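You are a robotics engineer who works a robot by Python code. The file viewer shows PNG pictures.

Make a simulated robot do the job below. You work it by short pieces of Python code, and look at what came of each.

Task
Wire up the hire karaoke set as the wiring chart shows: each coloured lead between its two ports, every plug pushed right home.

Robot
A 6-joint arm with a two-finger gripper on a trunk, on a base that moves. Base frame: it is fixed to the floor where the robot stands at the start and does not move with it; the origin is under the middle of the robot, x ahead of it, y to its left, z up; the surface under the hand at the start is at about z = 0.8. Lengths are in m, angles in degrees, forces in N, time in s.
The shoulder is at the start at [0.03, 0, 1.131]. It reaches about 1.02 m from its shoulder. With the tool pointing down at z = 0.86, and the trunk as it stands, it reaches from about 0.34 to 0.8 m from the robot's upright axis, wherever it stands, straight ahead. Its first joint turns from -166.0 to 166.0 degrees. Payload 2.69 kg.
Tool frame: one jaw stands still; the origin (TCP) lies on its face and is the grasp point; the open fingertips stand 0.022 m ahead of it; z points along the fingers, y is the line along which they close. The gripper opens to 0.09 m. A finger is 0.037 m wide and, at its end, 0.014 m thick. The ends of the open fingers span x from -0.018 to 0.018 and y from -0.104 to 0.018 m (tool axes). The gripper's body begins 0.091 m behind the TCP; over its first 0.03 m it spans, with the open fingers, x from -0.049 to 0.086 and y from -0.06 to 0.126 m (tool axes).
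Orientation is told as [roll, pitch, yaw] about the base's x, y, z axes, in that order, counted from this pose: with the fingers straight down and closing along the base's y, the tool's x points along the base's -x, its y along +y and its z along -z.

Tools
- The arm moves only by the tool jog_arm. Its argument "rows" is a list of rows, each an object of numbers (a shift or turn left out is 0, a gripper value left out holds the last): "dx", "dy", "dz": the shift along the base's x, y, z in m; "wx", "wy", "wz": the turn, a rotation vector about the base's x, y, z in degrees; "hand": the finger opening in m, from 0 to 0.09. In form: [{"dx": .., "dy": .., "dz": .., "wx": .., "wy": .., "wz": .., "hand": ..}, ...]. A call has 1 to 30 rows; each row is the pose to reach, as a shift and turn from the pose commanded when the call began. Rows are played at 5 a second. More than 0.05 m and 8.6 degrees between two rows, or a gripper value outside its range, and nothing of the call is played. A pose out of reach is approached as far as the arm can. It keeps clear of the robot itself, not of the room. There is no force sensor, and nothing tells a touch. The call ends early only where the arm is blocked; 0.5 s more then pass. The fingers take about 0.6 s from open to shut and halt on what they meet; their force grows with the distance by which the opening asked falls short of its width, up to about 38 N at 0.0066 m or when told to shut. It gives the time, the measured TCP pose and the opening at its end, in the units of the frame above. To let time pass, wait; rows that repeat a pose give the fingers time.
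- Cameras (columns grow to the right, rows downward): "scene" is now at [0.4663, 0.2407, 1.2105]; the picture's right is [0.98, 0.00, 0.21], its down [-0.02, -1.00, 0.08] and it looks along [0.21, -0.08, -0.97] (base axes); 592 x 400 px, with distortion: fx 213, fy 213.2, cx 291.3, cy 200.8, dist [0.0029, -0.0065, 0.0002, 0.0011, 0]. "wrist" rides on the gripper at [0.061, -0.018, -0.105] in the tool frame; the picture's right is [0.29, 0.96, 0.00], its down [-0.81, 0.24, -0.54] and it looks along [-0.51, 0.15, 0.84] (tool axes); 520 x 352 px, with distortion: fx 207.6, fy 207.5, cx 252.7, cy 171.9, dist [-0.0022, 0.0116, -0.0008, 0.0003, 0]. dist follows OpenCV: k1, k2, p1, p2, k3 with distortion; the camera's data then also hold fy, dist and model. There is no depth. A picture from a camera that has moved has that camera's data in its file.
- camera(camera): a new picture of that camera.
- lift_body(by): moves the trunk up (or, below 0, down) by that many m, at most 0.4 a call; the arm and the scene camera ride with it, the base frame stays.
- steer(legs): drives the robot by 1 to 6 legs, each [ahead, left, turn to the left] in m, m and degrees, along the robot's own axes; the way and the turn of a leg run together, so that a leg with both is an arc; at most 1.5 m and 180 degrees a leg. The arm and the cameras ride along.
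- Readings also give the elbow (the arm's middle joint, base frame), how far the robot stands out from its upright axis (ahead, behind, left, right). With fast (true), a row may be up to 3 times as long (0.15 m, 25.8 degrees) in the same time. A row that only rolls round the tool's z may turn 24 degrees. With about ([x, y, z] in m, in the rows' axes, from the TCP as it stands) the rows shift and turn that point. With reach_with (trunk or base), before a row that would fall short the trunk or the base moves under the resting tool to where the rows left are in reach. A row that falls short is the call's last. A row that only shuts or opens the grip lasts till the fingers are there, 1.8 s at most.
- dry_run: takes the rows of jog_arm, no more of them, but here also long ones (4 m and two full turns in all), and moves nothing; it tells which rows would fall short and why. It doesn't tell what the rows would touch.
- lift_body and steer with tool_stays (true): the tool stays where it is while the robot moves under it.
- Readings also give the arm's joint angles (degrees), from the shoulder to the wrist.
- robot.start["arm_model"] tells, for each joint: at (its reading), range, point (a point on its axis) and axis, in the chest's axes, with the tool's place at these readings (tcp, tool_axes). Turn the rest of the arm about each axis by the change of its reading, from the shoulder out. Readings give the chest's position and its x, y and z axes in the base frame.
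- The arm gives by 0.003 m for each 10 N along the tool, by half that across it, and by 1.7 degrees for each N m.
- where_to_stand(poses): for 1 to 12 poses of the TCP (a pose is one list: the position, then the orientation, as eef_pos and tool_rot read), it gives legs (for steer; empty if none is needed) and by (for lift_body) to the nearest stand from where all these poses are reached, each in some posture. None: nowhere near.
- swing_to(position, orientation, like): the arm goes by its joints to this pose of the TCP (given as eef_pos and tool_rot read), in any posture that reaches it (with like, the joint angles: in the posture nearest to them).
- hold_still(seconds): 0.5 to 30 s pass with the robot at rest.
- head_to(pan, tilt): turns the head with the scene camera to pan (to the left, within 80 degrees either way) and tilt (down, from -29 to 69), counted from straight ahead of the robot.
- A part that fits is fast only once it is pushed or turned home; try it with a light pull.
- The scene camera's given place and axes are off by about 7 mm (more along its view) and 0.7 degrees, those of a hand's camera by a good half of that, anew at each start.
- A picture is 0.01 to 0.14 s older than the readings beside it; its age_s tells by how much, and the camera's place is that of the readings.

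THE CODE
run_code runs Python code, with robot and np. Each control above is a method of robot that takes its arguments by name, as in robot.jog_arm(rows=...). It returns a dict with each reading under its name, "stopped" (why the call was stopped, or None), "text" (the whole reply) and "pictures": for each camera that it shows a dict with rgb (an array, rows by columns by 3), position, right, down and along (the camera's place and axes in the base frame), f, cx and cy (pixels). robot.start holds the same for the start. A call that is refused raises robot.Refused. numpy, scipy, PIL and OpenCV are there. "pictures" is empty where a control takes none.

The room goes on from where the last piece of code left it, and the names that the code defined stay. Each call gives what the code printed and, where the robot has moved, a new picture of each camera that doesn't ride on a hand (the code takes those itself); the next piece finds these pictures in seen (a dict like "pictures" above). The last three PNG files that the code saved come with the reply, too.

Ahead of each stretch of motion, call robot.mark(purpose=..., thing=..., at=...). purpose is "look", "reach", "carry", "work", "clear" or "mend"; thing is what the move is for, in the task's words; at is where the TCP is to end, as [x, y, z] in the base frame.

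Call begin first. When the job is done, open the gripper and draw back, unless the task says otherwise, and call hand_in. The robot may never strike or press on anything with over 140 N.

Request:
begin()

```text
The code runs in /workdir/runs/start0.
clock: 0.0
eef_pos: [0.4442, 0.1333, 1.1445]
tool_rot: [0.0, 0.0, 0.1]
width: 0.0899
joint angles: [-17.8, 6.6, 0.0, 112.1, 0.0, 61.2, 17.9]
elbow: [0.1116, 0.0262, 1.5307]
trunk travel left (down, up): [-0.2, 0.34]
robot x, y, heading: [-0.0013, 0.0019, 0.1]
stands out: [0.507, 0.27, 0.27, 0.27]
chest position: [0.0021, 0.0004, 1.1313]
chest axes: [[1.0, 0.0, -0.0021], [0.0, 1.0, -0.0005], [0.0021, 0.0005, 1.0]]
head pan, tilt: [-12.4, 4.4]
at 0 s; pictures: scene
```

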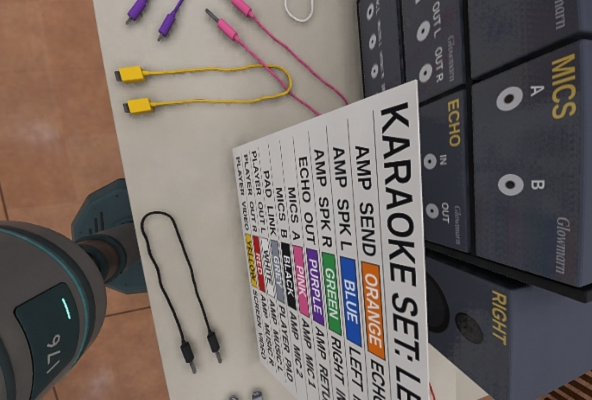

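```python
from PIL import Image
import cv2, os, json
print(os.getcwd())
for k,v in robot.start.items():
    if k!='pictures': print(k, v)
def save(p,name,s=2):
    im=Image.fromarray(p['rgb']); im=im.resize((im.width*s,im.height*s),Image.LANCZOS); im.save(name)
r=robot.camera(camera='scene'); ps=r['pictures']['scene']
print({k:v for k,v in ps.items() if k!='rgb'})
save(ps,'s0.png')
r=robot.camera(camera='wrist'); pw=r['pictures']['wrist']
print({k:v for k,v in pw.items() if k!='rgb'})
save(pw,'w0.png')
```

```text
/workdir/runs/start0
stopped None
text clock: 0.0
eef_pos: [0.4442, 0.1333, 1.1445]
tool_rot: [0.0, 0.0, 0.1]
width: 0.0899
joint angles: [-17.8, 6.6, 0.0, 112.1, 0.0, 61.2, 17.9]
elbow: [0.1116, 0.0262, 1.5307]
trunk travel left (down, up): [-0.2, 0.34]
robot x, y, heading: [-0.0013, 0.0019, 0.1]
stands out: [0.507, 0.27, 0.27, 0.27]
chest position: [0.0021, 0.0004, 1.1313]
chest axes: [[1.0, 0.0, -0.0021], [0.0, 1.0, -0.0005], [0.0021, 0.0005, 1.0]]
head pan, tilt: [-12.4, 4.4]
clock 0.0
eef_pos [0.4442, 0.1333, 1.1445]
tool_rot [0.0, 0.0, 0.1]
width 0.0899
joint angles [-17.8, 6.6, 0.0, 112.1, 0.0, 61.2, 17.9]
elbow [0.1116, 0.0262, 1.5307]
trunk travel left (down, up) [-0.2, 0.34]
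robot x, y, heading [-0.0013, 0.0019, 0.1]
stands out [0.507, 0.27, 0.27, 0.27]
chest position [0.0021, 0.0004, 1.1313]
chest axes [[1.0, 0.0, -0.0021], [0.0, 1.0, -0.0005], [0.0021, 0.0005, 1.0]]
head pan, tilt [-12.4, 4.4]
arm_model {'at': [-17.85, 6.57, 0.0, 112.14, -0.03, 61.24, 17.86], 'range': [[-164.0, 164.0], [-84.0, 118.0], [0.0, 0.0], [2.0, 147.0], [-164.0, 164.0], [-115.0, 115.0], [-172.0, 172.0]], 'point': [[0.028, -0.0005, -0.1724], [0.0277, -0.0006, 0.0007], [0.0407, 0.0036, 0.1216], [0.1084, 0.0255, 0.3993], [0.2265, 0.0635, 0.3767], [0.4393, 0.132, 0.2549], [0.4396, 0.132, 0.1849]], 'axis': [[0.0021, 0.0005, -1.0], [-0.3065, 0.9519, -0.0001], [0.0, 0.0, 0.0], [-0.3065, 0.9519, -0.0001], [0.8359, 0.2691, -0.4784], [-0.3068, 0.9518, -0.0006], [0.0032, 0.0004, -1.0]], 'slides': [False, False, False, False, False, False, False], 'tcp': [0.4401, 0.1321, 0.0169], 'tool_axes': [[-1.0, 0.0, -0.0032], [0.0, 1.0, 0.0004], [0.0032, 0.0004, -1.0]]}
{'position': array([0.4663, 0.2407, 1.2105]), 'right': array([9.770e-01, 1.000e-04, 2.133e-01]), 'down': array([-0.0164, -0.997 ,  0.0756]), 'along': array([ 0.2127, -0.0773, -0.9741]), 'f': 213.0, 'cx': 291.3, 'cy': 200.8, 'fy': 213.2, 'dist': array([ 0.0029, -0.0065,  0.0002,  0.0011,  0.    ]), 'model': 'radial', 'age_s': 0.105}
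{'position': array([0.3837, 0.1154, 1.2512]), 'right': array([-0.2887,  0.9574,  0.    ]), 'down': array([0.8088, 0.2438, 0.5353]), 'along': array([ 0.5125,  0.1546, -0.8446]), 'f': 207.6, 'cx': 252.7, 'cy': 171.9, 'fy': 207.5, 'dist': array([-0.0022,  0.0116, -0.0008,  0.0003,  0.    ]), 'model': 'radial', 'age_s': 0.129}
at 0 s; pictures: s0.png, w0.png
```

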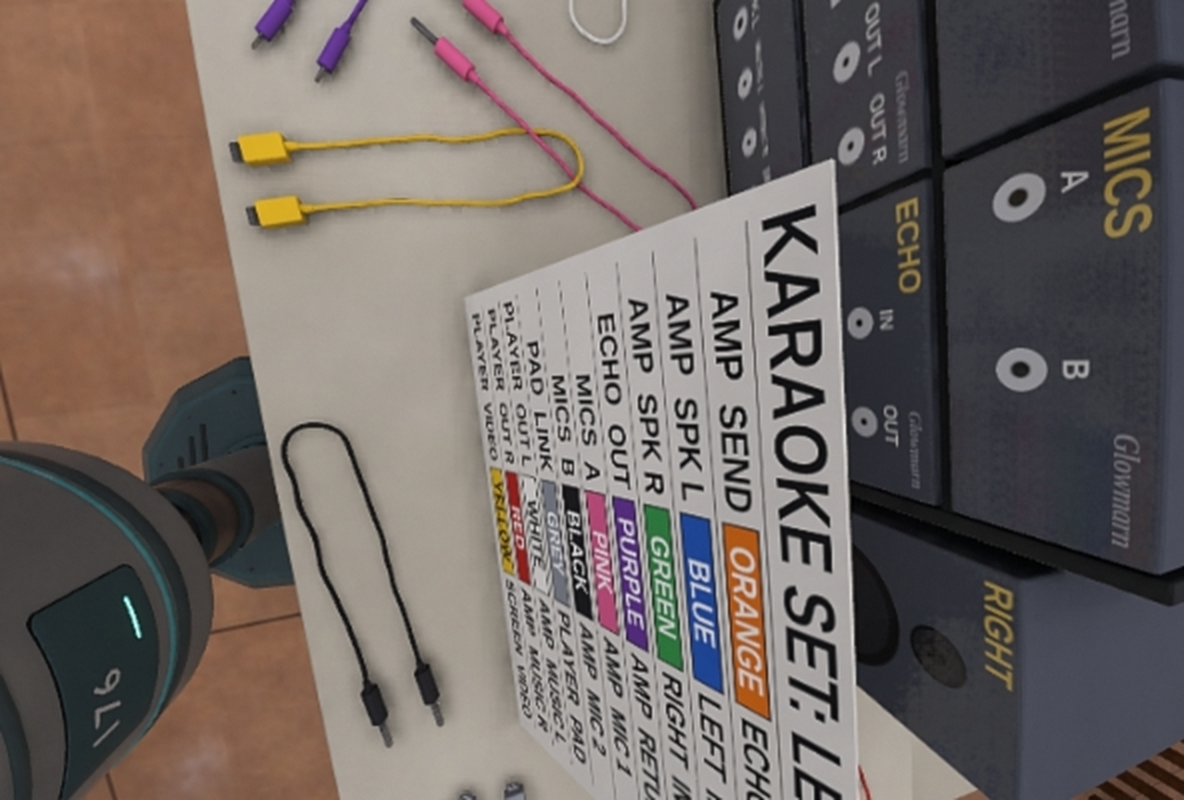

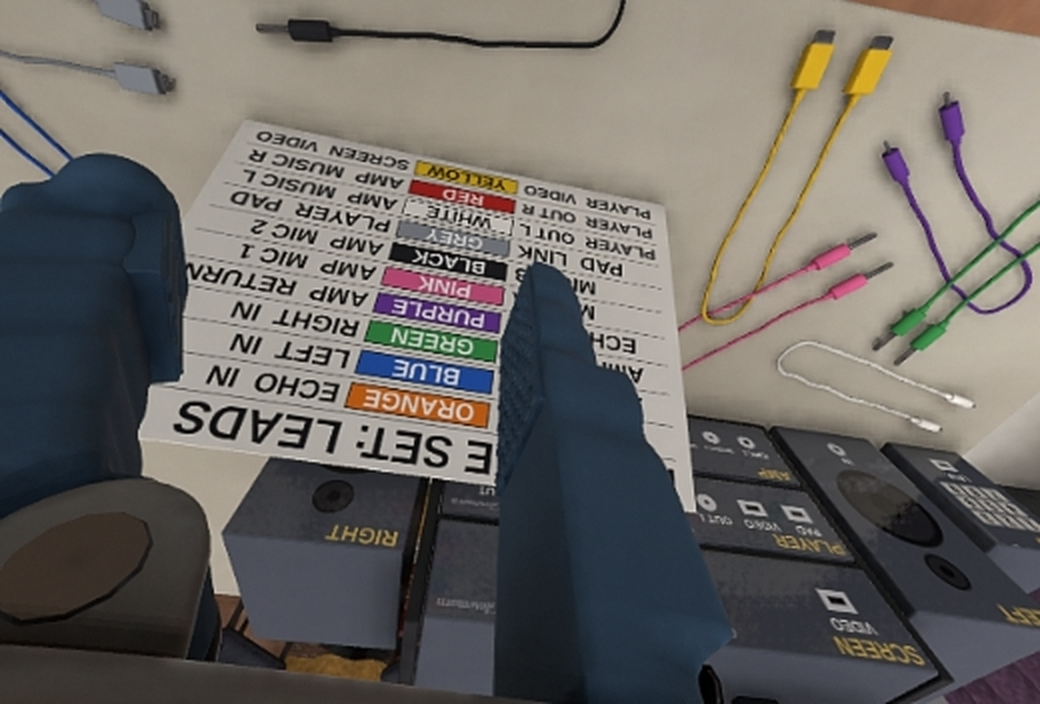

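```python
import time
from scipy.spatial.transform import Rotation as Rot
np.set_printoptions(precision=4,suppress=True,linewidth=160)
def Kd(p):
    return np.array([[p['f'],0,p['cx']],[0,p['fy'],p['cy']],[0,0,1.]]), np.array(p['dist'],float)
def Rc(p):
    M=np.stack([p['right'],p['down'],p['along']],1); u,s,vt=np.linalg.svd(M); return u@vt
def ray(p,u,v):
    K,d=Kd(p); x=cv2.undistortPoints(np.array([[[u,v]]],float),K,d)[0,0]
    r=Rc(p)@np.array([x[0],x[1],1]); return np.array(p['position'],float), r/np.linalg.norm(r)
def proj(p,P):
    K,d=Kd(p); P=np.atleast_2d(np.array(P,float)); Q=(P-p['position'])@Rc(p)
    return cv2.projectPoints(Q,np.zeros(3),np.zeros(3),K,d)[0][:,0,:]
def onz(p,u,v,z):
    o,r=ray(p,u,v); return o+r*(z-o[2])/r[2]
def onplane(p,u,v,P0,n):
    o,r=ray(p,u,v); return o+r*np.dot(np.array(P0)-o,n)/np.dot(r,n)
def tri(obs):
    A=np.zeros((3,3));b=np.zeros(3);R=[]
    for p,u,v in obs:
        o,r=ray(p,u,v);M=np.eye(3)-np.outer(r,r);A+=M;b+=M@o;R.append((o,M))
    X=np.linalg.solve(A,b); return X,[round(float(np.linalg.norm(M@(X-o))),4) for o,M in R]
s0,w0=ps,pw
h=lambda a:(a+.5)/2-.5
for n,a,b in [('chartBL',(465,298),(665,205)),('chartBR',(520,725),(247,121)),('chartTL',(835,160),(695,511)),('yel1',(232,152),(883,38)),('yel2',(248,215),(825,32)),('blacktip',(440,724),(258,28)),('pinktip',(413,20),(875,235)),('purp',(318,80),(884,143)),('tweeter',(938,655),(333,496)),('outL',(846,61),(706,503))]:
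    print(n,tri([(s0,h(a[0]),h(a[1])),(w0,h(b[0]),h(b[1]))]))
```

```text
chartBL (array([0.4431, 0.3066, 0.802 ]), [0.0024, 0.0024])
chartBR (array([ 0.4871, -0.1085,  0.8105]), [0.0027, 0.0027])
chartTL (array([0.597 , 0.3218, 1.0627]), [0.0014, 0.0014])
yel1 (array([0.2654, 0.4151, 0.8051]), [0.0014, 0.0014])
yel2 (array([0.2742, 0.3667, 0.8036]), [0.001, 0.001])
blacktip (array([ 0.4116, -0.0992,  0.8045]), [0.0021, 0.0021])
pinktip (array([0.4059, 0.5354, 0.8075]), [0.0017, 0.0017])
purp (array([0.3302, 0.479 , 0.8043]), [0.0015, 0.0015])
tweeter (array([0.748 , 0.0546, 0.9996]), [0.0023, 0.0023])
outL (array([0.7057, 0.4495, 0.9496]), [0.0002, 0.0002])
at 0 s; pictures: none, as the robot has not moved
```

```python
def st(r):
    print({k:r[k] for k in ['stopped','clock','eef_pos','tool_rot','width','joint angles','robot x, y, heading','chest position','trunk travel left (down, up)','head pan, tilt'] if k in r})
def cam(name,fn=None,s=2):
    p=robot.camera(camera=name)['pictures'][name]
    if fn: save(p,fn,s)
    return p
def pinfo(p): print({k:np.round(p[k],4).tolist() for k in ['position','right','down','along']})
robot.mark(purpose='look',thing='karaoke set and leads',at=[0.4442,0.1333,1.1445])
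r=robot.head_to(pan=0,tilt=-27); st(r)
s1=cam('scene','s1.png'); pinfo(s1)
```

```text
{'stopped': None, 'clock': 1.4, 'eef_pos': [0.4443, 0.1329, 1.1443], 'tool_rot': [-0.1, 0.0, 0.1], 'width': 0.0899, 'joint angles': [-17.8, 6.6, 0.0, 112.1, 0.0, 61.3, 17.8], 'robot x, y, heading': [-0.0013, 0.0019, 0.1], 'chest position': [0.0021, 0.0004, 1.1313], 'trunk travel left (down, up)': [-0.2, 0.34], 'head pan, tilt': [0.0, -27.1]}
{'position': [0.4452, 0.2899, 1.2317], 'right': [1.0, 0.0, -0.0016], 'down': [-0.0007, -0.8911, -0.4539], 'along': [-0.0014, 0.4539, -0.8911]}
at 1 s; pictures: scene, s1.png
```

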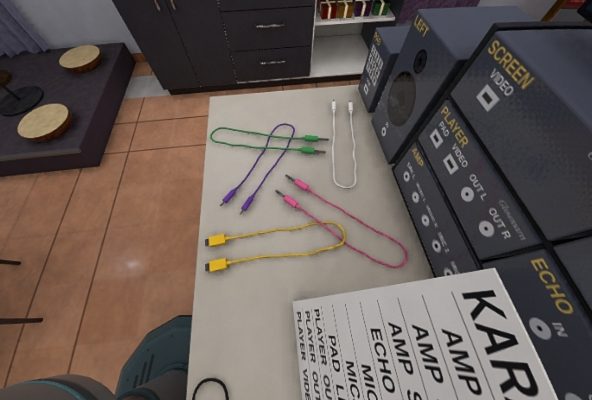

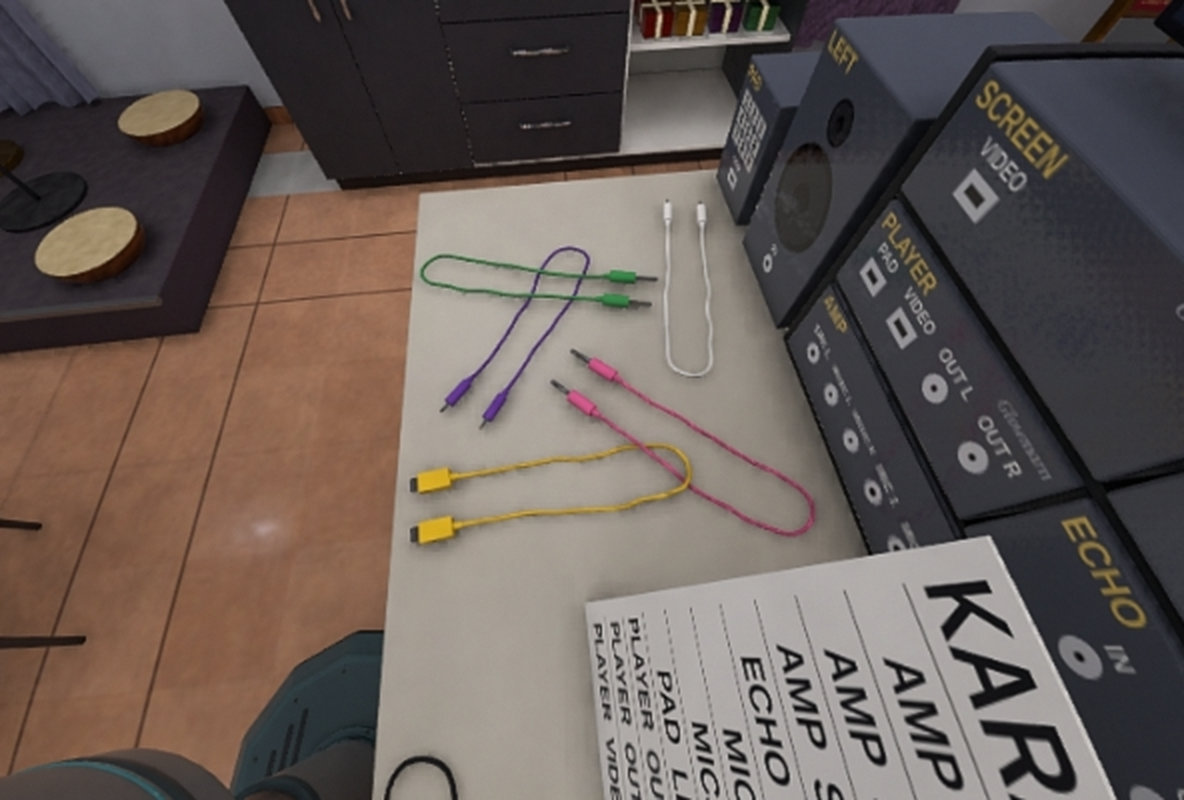

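```python
r=robot.head_to(pan=-20,tilt=42); st(r)
s2=cam('scene','s2.png'); pinfo(s2)
```

```text
{'stopped': None, 'clock': 3.2, 'eef_pos': [0.4443, 0.1329, 1.1443], 'tool_rot': [-0.1, 0.0, 0.1], 'width': 0.0899, 'joint angles': [-17.8, 6.6, 0.0, 112.1, 0.0, 61.3, 17.8], 'robot x, y, heading': [-0.0013, 0.0019, 0.1], 'chest position': [0.0021, 0.0004, 1.1313], 'trunk travel left (down, up)': [-0.2, 0.34], 'head pan, tilt': [-20.0, 42.0]}
{'position': [0.4759, 0.1758, 1.2235], 'right': [0.9404, 0.0004, 0.34], 'down': [-0.2276, -0.7422, 0.6304], 'along': [0.2525, -0.6702, -0.6979]}
at 3 s; pictures: scene, s2.png
```

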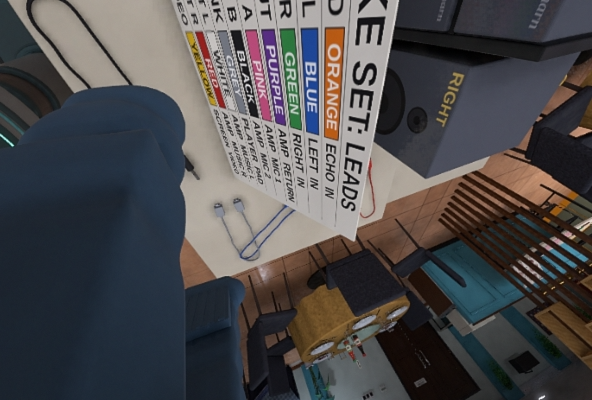

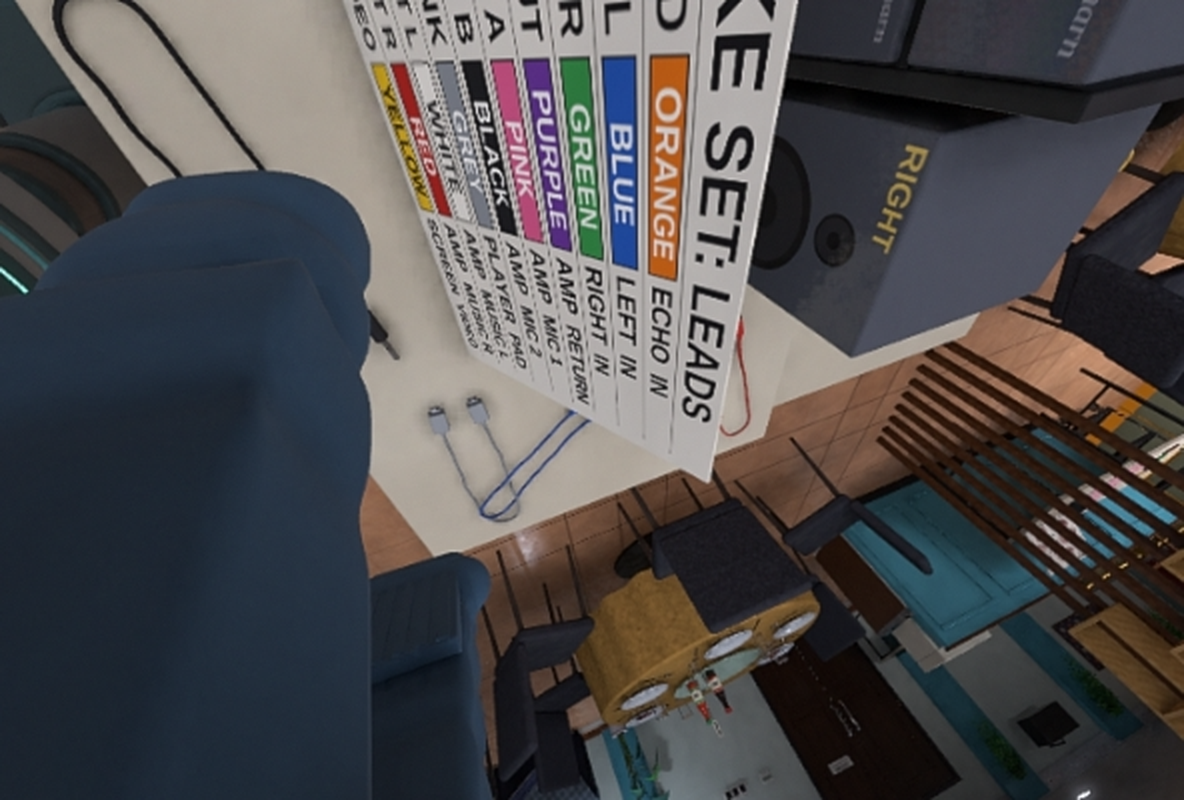

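```python
r=robot.head_to(pan=-48,tilt=-27); st(r)
s3=cam('scene','s3.png',3); pinfo(s3)
```

```text
{'stopped': None, 'clock': 5.0, 'eef_pos': [0.4443, 0.1329, 1.1443], 'tool_rot': [-0.1, 0.0, 0.1], 'width': 0.0899, 'joint angles': [-17.8, 6.6, 0.0, 112.1, 0.0, 61.3, 17.8], 'robot x, y, heading': [-0.0013, 0.0019, 0.1], 'chest position': [0.0021, 0.0004, 1.1313], 'trunk travel left (down, up)': [-0.2, 0.34], 'head pan, tilt': [-48.0, -27.0]}
{'position': [0.5018, 0.2899, 1.2567], 'right': [0.6708, 0.0009, 0.7417], 'down': [0.337, -0.8912, -0.3037], 'along': [0.6607, 0.4537, -0.5981]}
at 5 s; pictures: scene, s3.png
```

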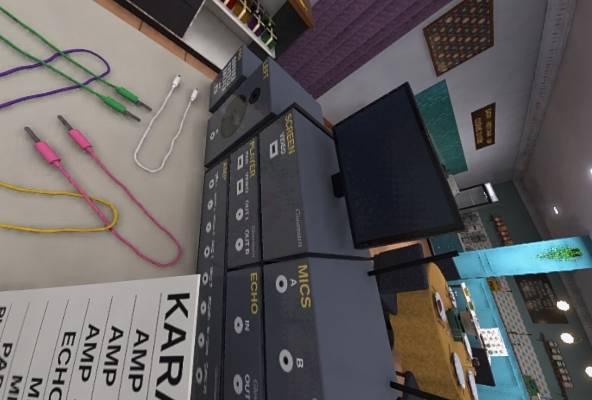

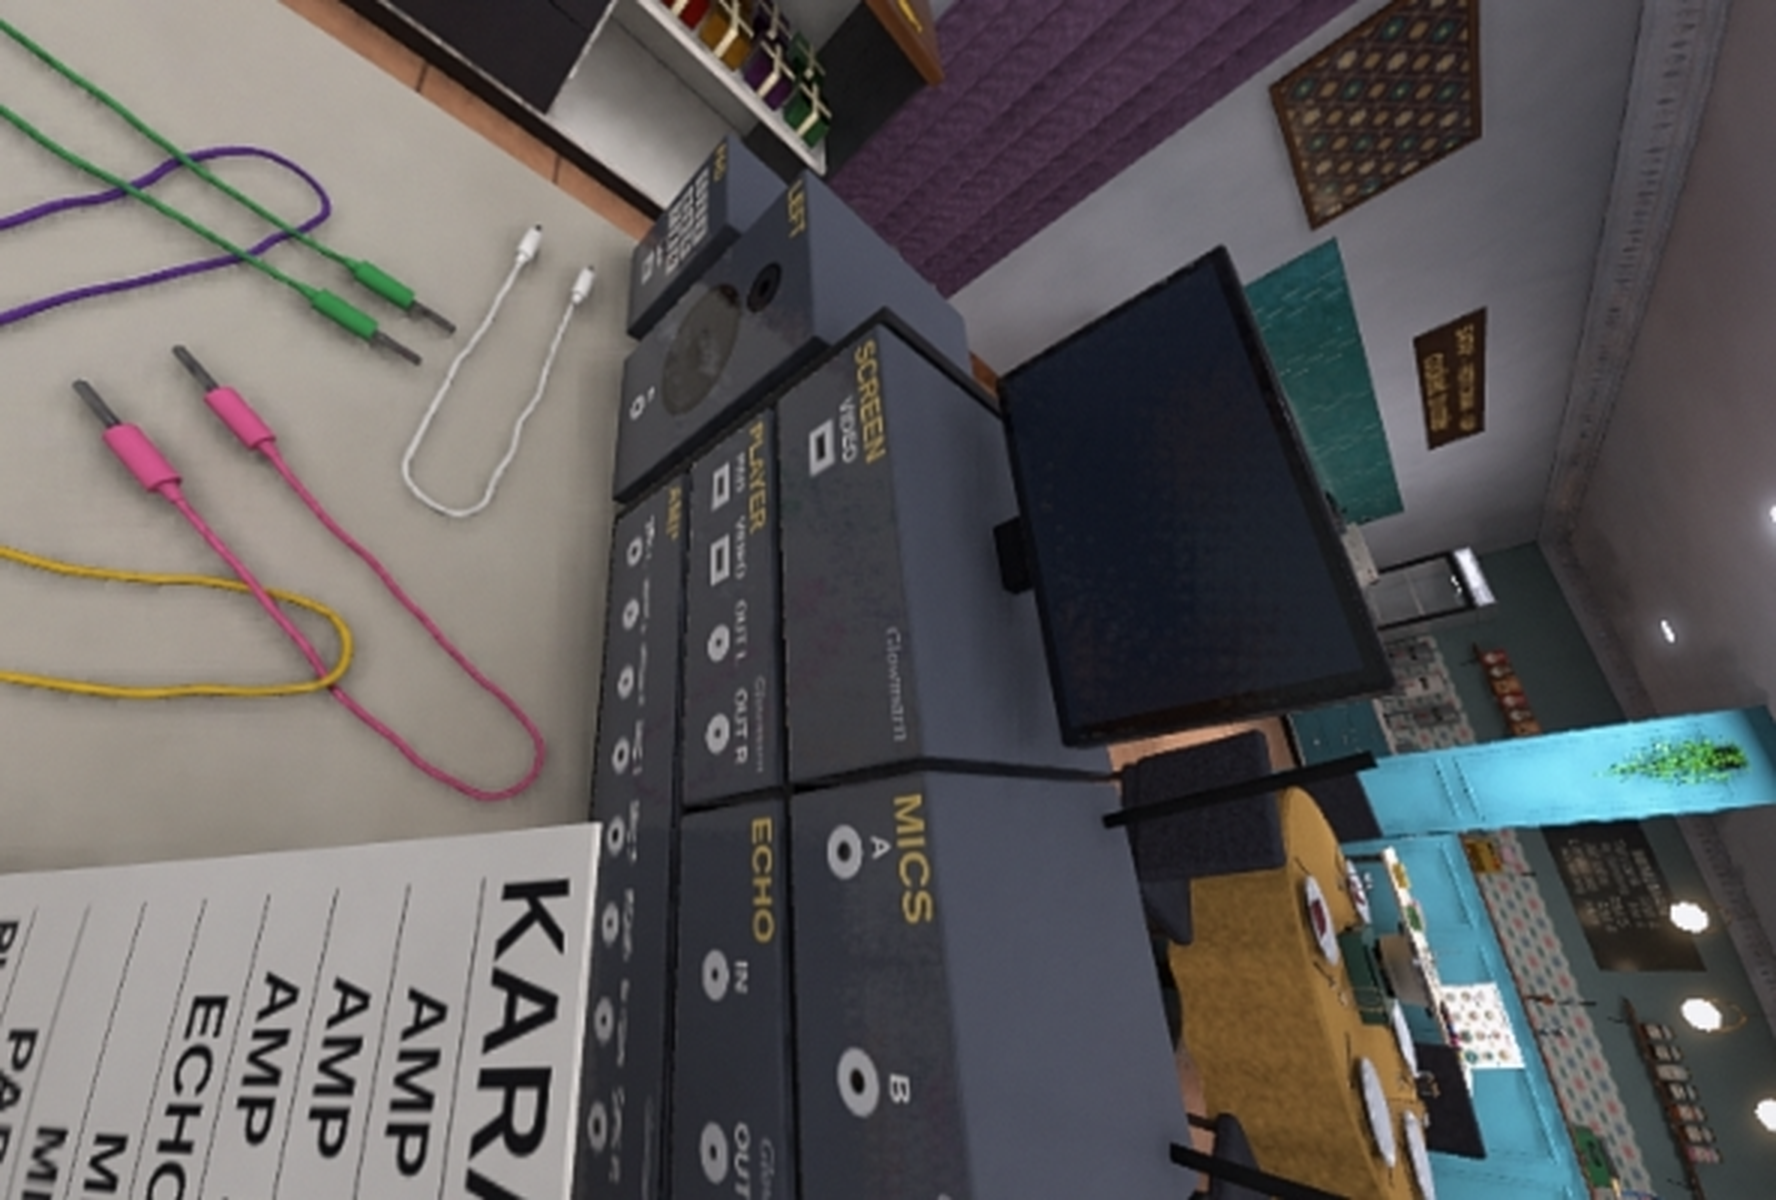

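```python
from PIL import ImageDraw
def rect(p,O,ex,ey,xr,yr,res=0.0005,grid=0.05):
    # image x along ex, image y along ey (both ranges given as (start,end))
    xs=np.arange(xr[0],xr[1],res*np.sign(xr[1]-xr[0])); ys=np.arange(yr[0],yr[1],res*np.sign(yr[1]-yr[0]))
    X,Y=np.meshgrid(xs,ys); P=np.array(O)+X[...,None]*np.array(ex)+Y[...,None]*np.array(ey)
    Q=(P.reshape(-1,3)-p['position'])@Rc(p); K,d=Kd(p)
    z=np.maximum(Q[:,2],1e-4); x=Q[:,0]/z;y=Q[:,1]/z;r2=x*x+y*y
    g=1+d[0]*r2+d[1]*r2*r2
    xd=x*g+2*d[2]*x*y+d[3]*(r2+2*x*x); yd=y*g+d[2]*(r2+2*y*y)+2*d[3]*x*y
    u=K[0,0]*xd+K[0,2];v=K[1,1]*yd+K[1,2]; bad=(Q[:,2]<1e-3)|(r2>4); u[bad]=-10;v[bad]=-10
    im=cv2.remap(p['rgb'],u.reshape(X.shape).astype(np.float32),v.reshape(X.shape).astype(np.float32),cv2.INTER_CUBIC)
    I=Image.fromarray(im)
    if grid:
        D=ImageDraw.Draw(I)
        for a in np.arange(np.ceil(min(xr)/grid),np.floor(max(xr)/grid)+1)*grid:
            i=abs(a-xr[0])/res; D.line([(i,0),(i,8)],fill=(255,255,0)); D.text((i+2,8),'%.3g'%a,fill=(255,255,0))
            for b in np.arange(np.ceil(min(yr)/grid),np.floor(max(yr)/grid)+1)*grid:
                j=abs(b-yr[0])/res; D.point([(i,j),(i+1,j),(i-1,j),(i,j+1),(i,j-1)],fill=(0,255,255))
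        for b in np.arange(np.ceil(min(yr)/grid),np.floor(max(yr)/grid)+1)*grid:
            j=abs(b-yr[0])/res; D.line([(0,j),(8,j)],fill=(255,255,0)); D.text((10,j-5),'%.3g'%b,fill=(255,255,0))
    return I
TH=np.radians(6.1); eu=np.array([np.cos(TH),np.sin(TH),0]); ev=np.array([-np.sin(TH),np.cos(TH),0]); ez=np.array([0,0,1.])
U0=0.749
rect(s3,U0*eu,ev,ez,(0.9,-0.1),(1.2,0.75),0.0007).save('a.png')
rect(s1,[0,0,0.805],ev,eu,(0.95,0.0),(0.8,0.25),0.0007).save('b.png')
rect(s2,[0,0,0.805],ev,eu,(0.2,-0.7),(1.0,0.2),0.0009).save('c.png')
```

```text
at 5 s; pictures: a.png, b.png, c.png
```

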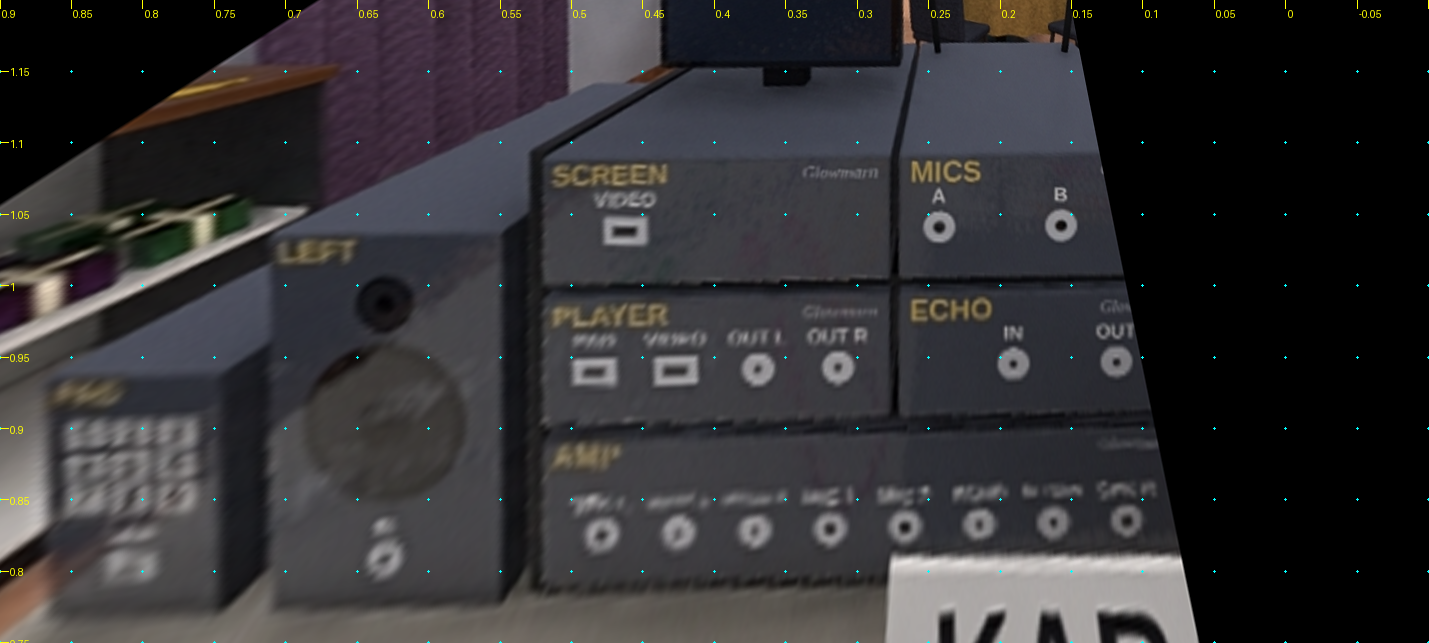

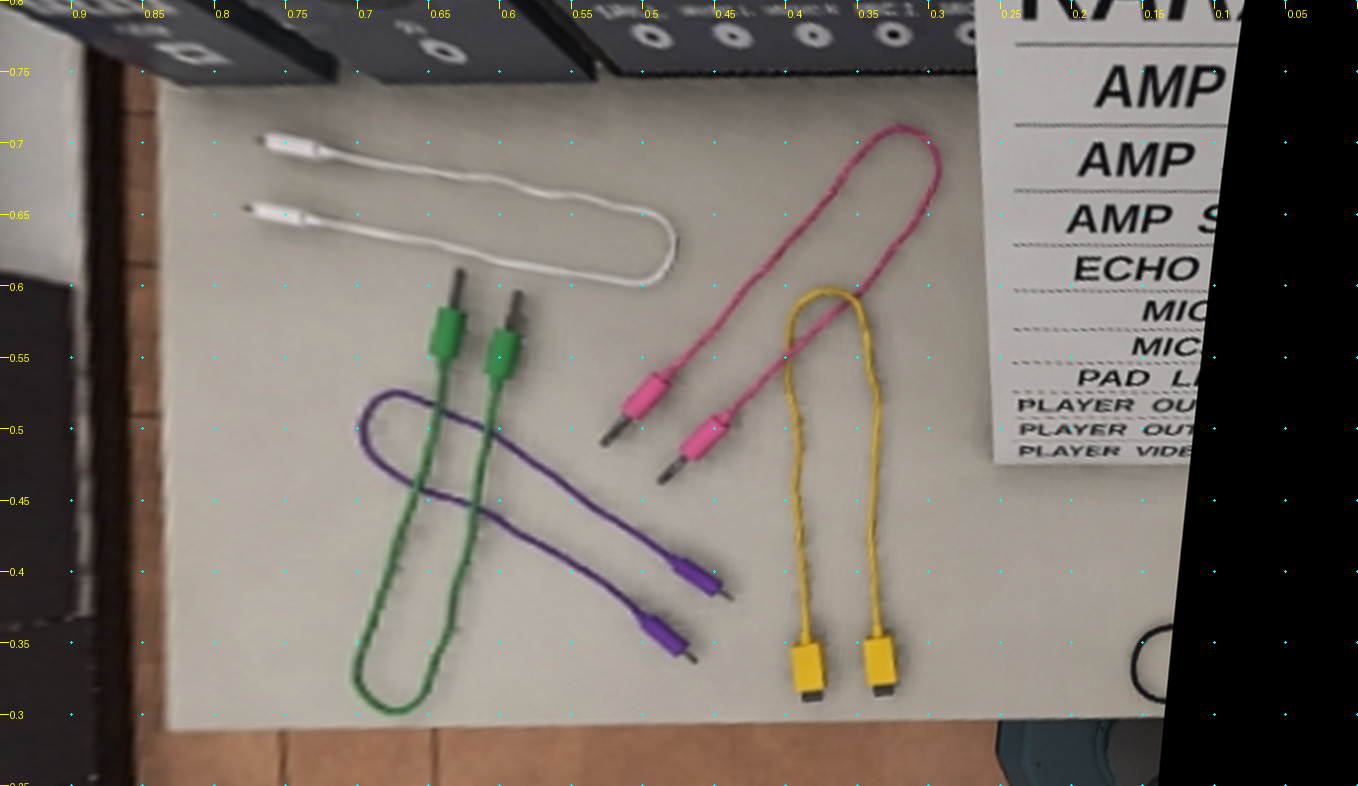

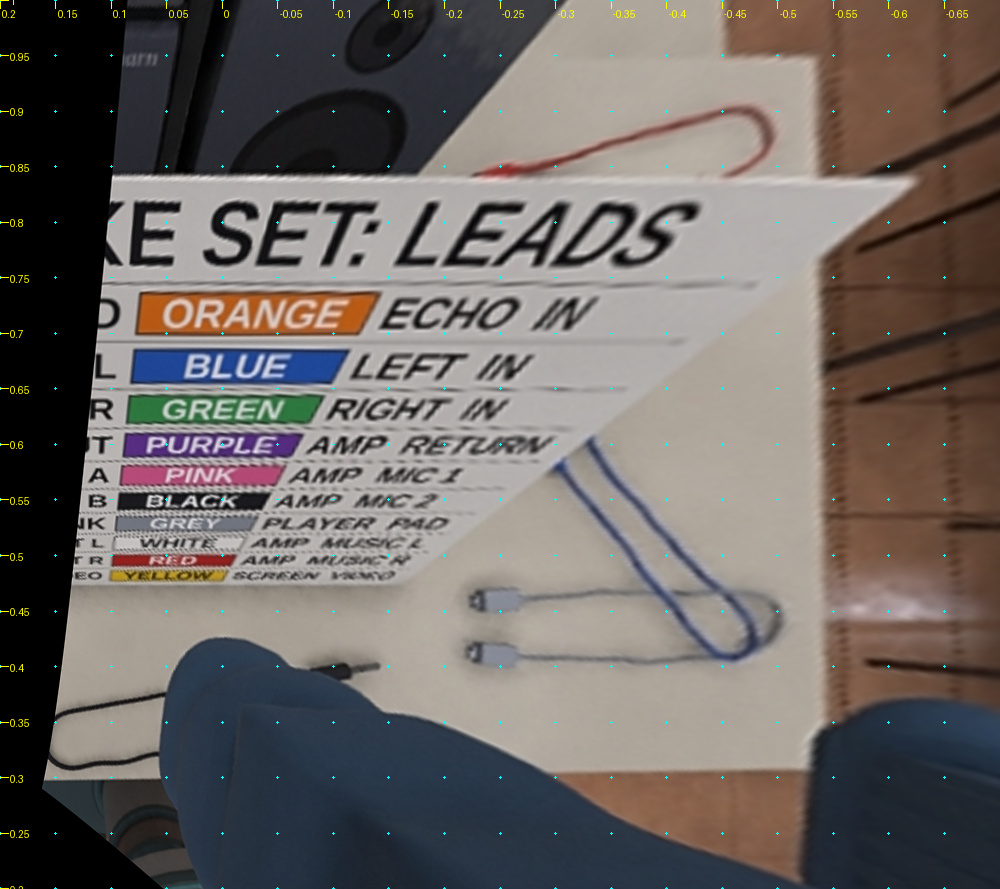

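```python
from scipy.spatial.transform import Slerp
R0=np.diag([-1.,1,-1])
def rpy2R(a): return Rot.from_euler('xyz',a,degrees=True).as_matrix()@R0
def R2rpy(R): return Rot.from_matrix(R@R0).as_euler('xyz',degrees=True)
def S(u,v,z): return u*eu+v*ev+z*ez
def toS(P): P=np.array(P); return np.array([P@eu,P@ev,P[...,2]]).T
last=r
def now():
    return np.array(last['eef_pos'],float), rpy2R(last['tool_rot'])
def ang(Ra,Rb): return np.degrees(np.linalg.norm(Rot.from_matrix(Rb@Ra.T).as_rotvec()))
def plan(wps,step=0.04,astep=7.5,hand=None,start=None,smooth=True):
    # wps: list of (pos,R); returns list of (pos,R) samples, corners rounded, eased ends
    p0,Ra=start if start else now()
    P=[p0]+[np.array(w[0],float) for w in wps]; Rs=[Ra]+[w[1] for w in wps]
    L=[max(np.linalg.norm(P[i+1]-P[i])/step,ang(Rs[i],Rs[i+1])/astep,1e-3) for i in range(len(wps))]
    T=np.r_[0,np.cumsum(L)]; sl=Slerp(T,Rot.from_matrix(np.array(Rs))); P=np.array(P)
    tot=T[-1]; n=int(np.ceil(tot+ (1.5 if tot>2 else 0)))
    w=np.ones(n)
    if n>=4: w[0]=.55; w[-1]=.35; w[-2]=.75
    t=np.cumsum(w)/w.sum()*tot; t[-1]=tot
    out=[]
    for x in t:
        d=min(0.8,x,tot-x) if smooth else 0
        xs=np.clip(x+np.linspace(-d,d,5),0,tot)
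        out.append((np.mean([[np.interp(y,T,P[:,k]) for k in range(3)] for y in xs],0), sl(xs).mean().as_matrix()))
    return out
def mkrows(samples,ref,hands=None):
    rows=[]
    for i,(p,R) in enumerate(samples):
        d=p-ref[0]; w=np.degrees(Rot.from_matrix(R@ref[1].T).as_rotvec())
        row=dict(dx=d[0],dy=d[1],dz=d[2],wx=w[0],wy=w[1],wz=w[2])
        if hands is not None and hands[i] is not None: row['hand']=hands[i]
        rows.append({k:round(float(v),5) for k,v in row.items()})
    return rows
def dry(wps,**k):
    s=plan(wps,**k); s=s if len(s)<=30 else [s[int(i)] for i in np.linspace(0,len(s)-1,30)]
    r=robot.dry_run(rows=mkrows(s,now())); print(r['text']); return r
def go(wps,hand=None,hand_at=0,quiet=False,reach_with=None,**k):
    global last
    s=plan(wps,**k); ref=now(); H=[hand if (hand is not None and i>=int(hand_at*len(s))) else None for i in range(len(s))]
    for i in range(0,len(s),30):
        kw={'reach_with':reach_with} if reach_with else {}
        last=robot.jog_arm(rows=mkrows(s[i:i+30],ref,H[i:i+30]),**kw); ref=s[min(i+29,len(s)-1)]
        if last['stopped']: print('STOPPED',last['text']); break
    p,R=now()
    if not quiet: print('t',last['clock'],'uvz',toS(p),'err mm',(toS(p)-toS(s[-1][0]))*1000,'aerr %.2f'%ang(R,s[-1][1]),'w',last['width'],'q',last['joint angles'])
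    return last
Rl=rpy2R([0,0,96])
dry([(S(0.55,-0.1,1.18),rpy2R([0,0,40])),(S(0.72,-0.32,1.10),Rl)])
```

```text
would fall short: row 15 (row 15: the arm is stretched; short by 0.005 m and 1.0 degrees; the last pose is in reach with the trunk moved by 0.05 m; with reach_with the robot looks for a place from which the rows are in reach)
at 5 s; pictures: scene
```

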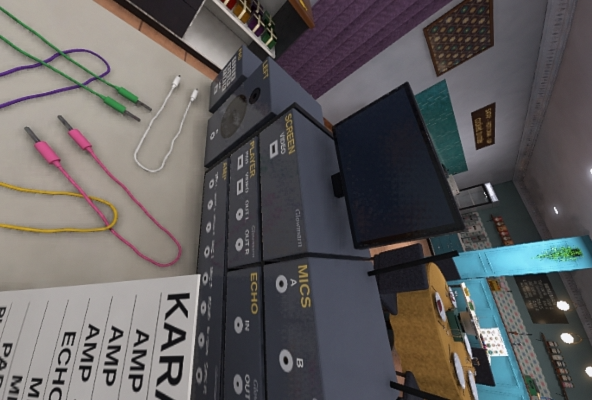

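```python
AM=robot.start['arm_model']
def fk(q,chest=None,full=False):
    T=np.eye(4); pts=[]
    for i in range(7):
        a=np.array(AM['axis'][i],float); p=np.array(AM['point'][i],float)
        pts.append((T@np.r_[p,1])[:3])
        if np.linalg.norm(a)<.5: continue
        Rm=Rot.from_rotvec(a/np.linalg.norm(a)*np.radians(q[i]-AM['at'][i])).as_matrix()
        M=np.eye(4);M[:3,:3]=Rm;M[:3,3]=p-Rm@p; T=T@M
    p=(T@np.r_[AM['tcp'],1])[:3]; R=T[:3,:3]@np.array(AM['tool_axes']).T
    if chest is not None:
        c,A=chest; p=c+A@p; R=A@R; pts=[c+A@x for x in pts]
    return (p,R,pts) if full else (p,R)
def chest(r=None):
    r=r or last; return np.array(r['chest position']),np.array(r['chest axes']).T
print(fk(last['joint angles'],chest()))
wps=[(S(0.52,-0.2,1.15),rpy2R([0,0,55])),(S(0.71,-0.31,1.05),rpy2R([0,-5,105]))]
d=dry(wps)
if 'would fall short' not in d['text']:
    robot.mark(purpose='look',thing='back of the wiring chart and hidden leads',at=wps[-1][0].tolist())
    go(wps); w1=cam('wrist','w1.png',3)
```

```text
(array([0.4423, 0.1323, 1.1472]), array([[-1.    ,  0.0001,  0.0001],
       [ 0.0001,  1.    ,  0.0001],
       [-0.0001,  0.0001, -1.    ]]))
every row is in reach
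t 9.5 uvz [ 0.7097 -0.3094  1.0522] err mm [-0.2565  0.6281  2.2   ] aerr 0.22 w 0.0899 q [19.5, 61.9, 0.0, 33.3, 4.3, 87.5, -124.7]
at 9 s; pictures: scene, w1.png
```

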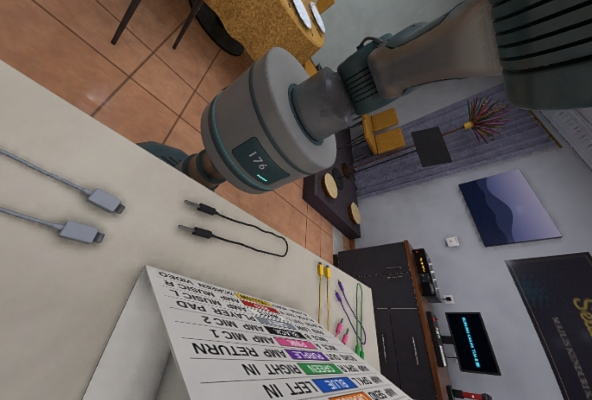

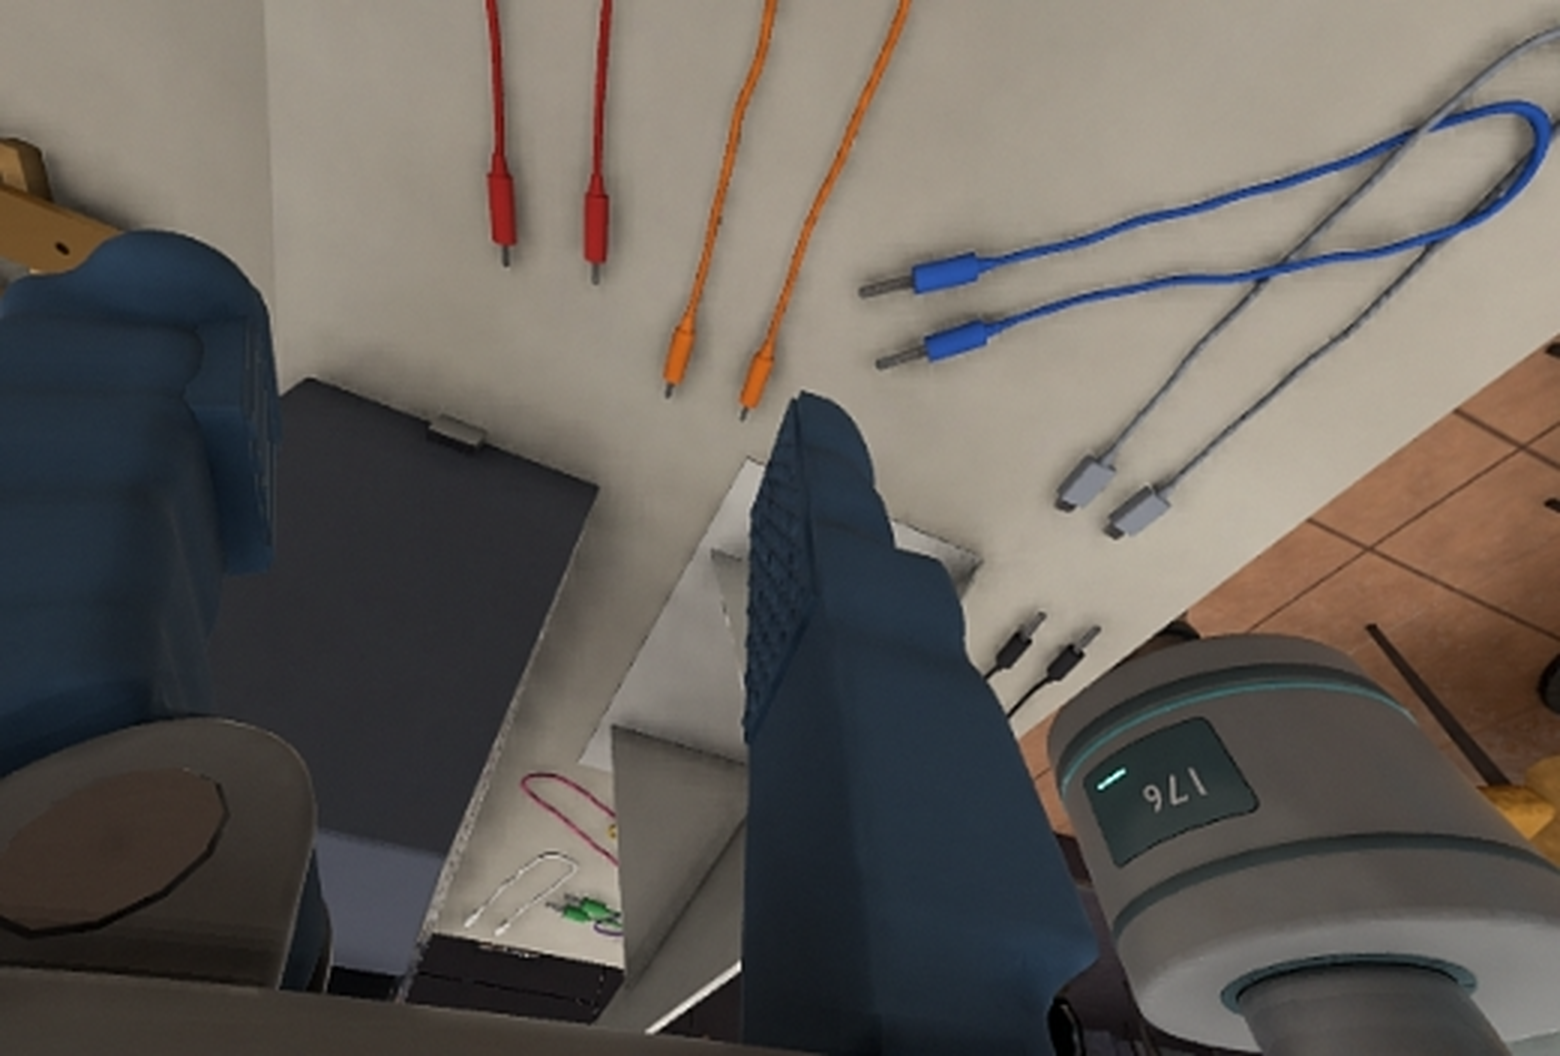

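```python
s4=cam('scene','s4.png'); pinfo(s4)
def intool(p,pose):
    t,R=pose; return R.T@(p['position']-t), R.T@Rc(p)
pose0=(np.array([0.4443,0.1329,1.1443]),rpy2R([-0.1,0,0.1]))
for p,pose in [(s0,pose0),(s1,pose0),(s2,pose0),(s3,pose0),(s4,now())]:
    a,b=intool(p,pose); print(a,b[:,2],b[:,0])
r=robot.head_to(pan=5,tilt=-15); last=r; st(r)
s5=cam('scene','s5.png',3); pinfo(s5); print(intool(s5,now()))
```

```text
{'position': [0.576, -0.2281, 1.1687], 'right': [-0.1536, 0.5792, 0.8006], 'down': [0.7674, 0.5803, -0.2726], 'along': [-0.6225, 0.5725, -0.5336]}
[-0.0222  0.1076 -0.0664] [-0.2125 -0.076   0.9742] [-0.977  -0.002  -0.2133]
[-0.0012  0.1568 -0.0877] [0.0006 0.4554 0.8903] [-1.     -0.0017  0.0016]
[-0.0317  0.0427 -0.0793] [-0.2514 -0.6694  0.6991] [-0.9404 -0.0019 -0.34  ]
[-0.0578  0.1567 -0.1127] [-0.6615  0.4536  0.5973] [-0.6708 -0.0016 -0.7417]
[-0.0561  0.1561 -0.1119] [-0.662   0.4544  0.5961] [-0.6693 -0.0005 -0.743 ]
{'stopped': None, 'clock': 11.1, 'eef_pos': [0.7387, -0.2323, 1.0522], 'tool_rot': [0.0, -5.2, 104.9], 'width': 0.0899, 'joint angles': [19.5, 61.9, 0.0, 33.2, 4.3, 87.6, -124.7], 'robot x, y, heading': [-0.0013, 0.0019, 0.1], 'chest position': [0.0055, -0.0016, 1.1306], 'trunk travel left (down, up)': [-0.2, 0.34], 'head pan, tilt': [4.9, -15.0]}
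{'position': [0.6084, -0.2822, 1.1259], 'right': [-0.2567, 0.9665, 0.0049], 'down': [0.9334, 0.2492, -0.2584], 'along': [-0.2509, -0.0618, -0.966]}
(array([ 0.008 ,  0.1387, -0.0747]), array([[-0.9963,  0.0226,  0.0828],
       [-0.0005, -0.966 ,  0.2584],
       [ 0.0858,  0.2574,  0.9625]]))
at 11 s; pictures: scene, s4.png, s5.png
```

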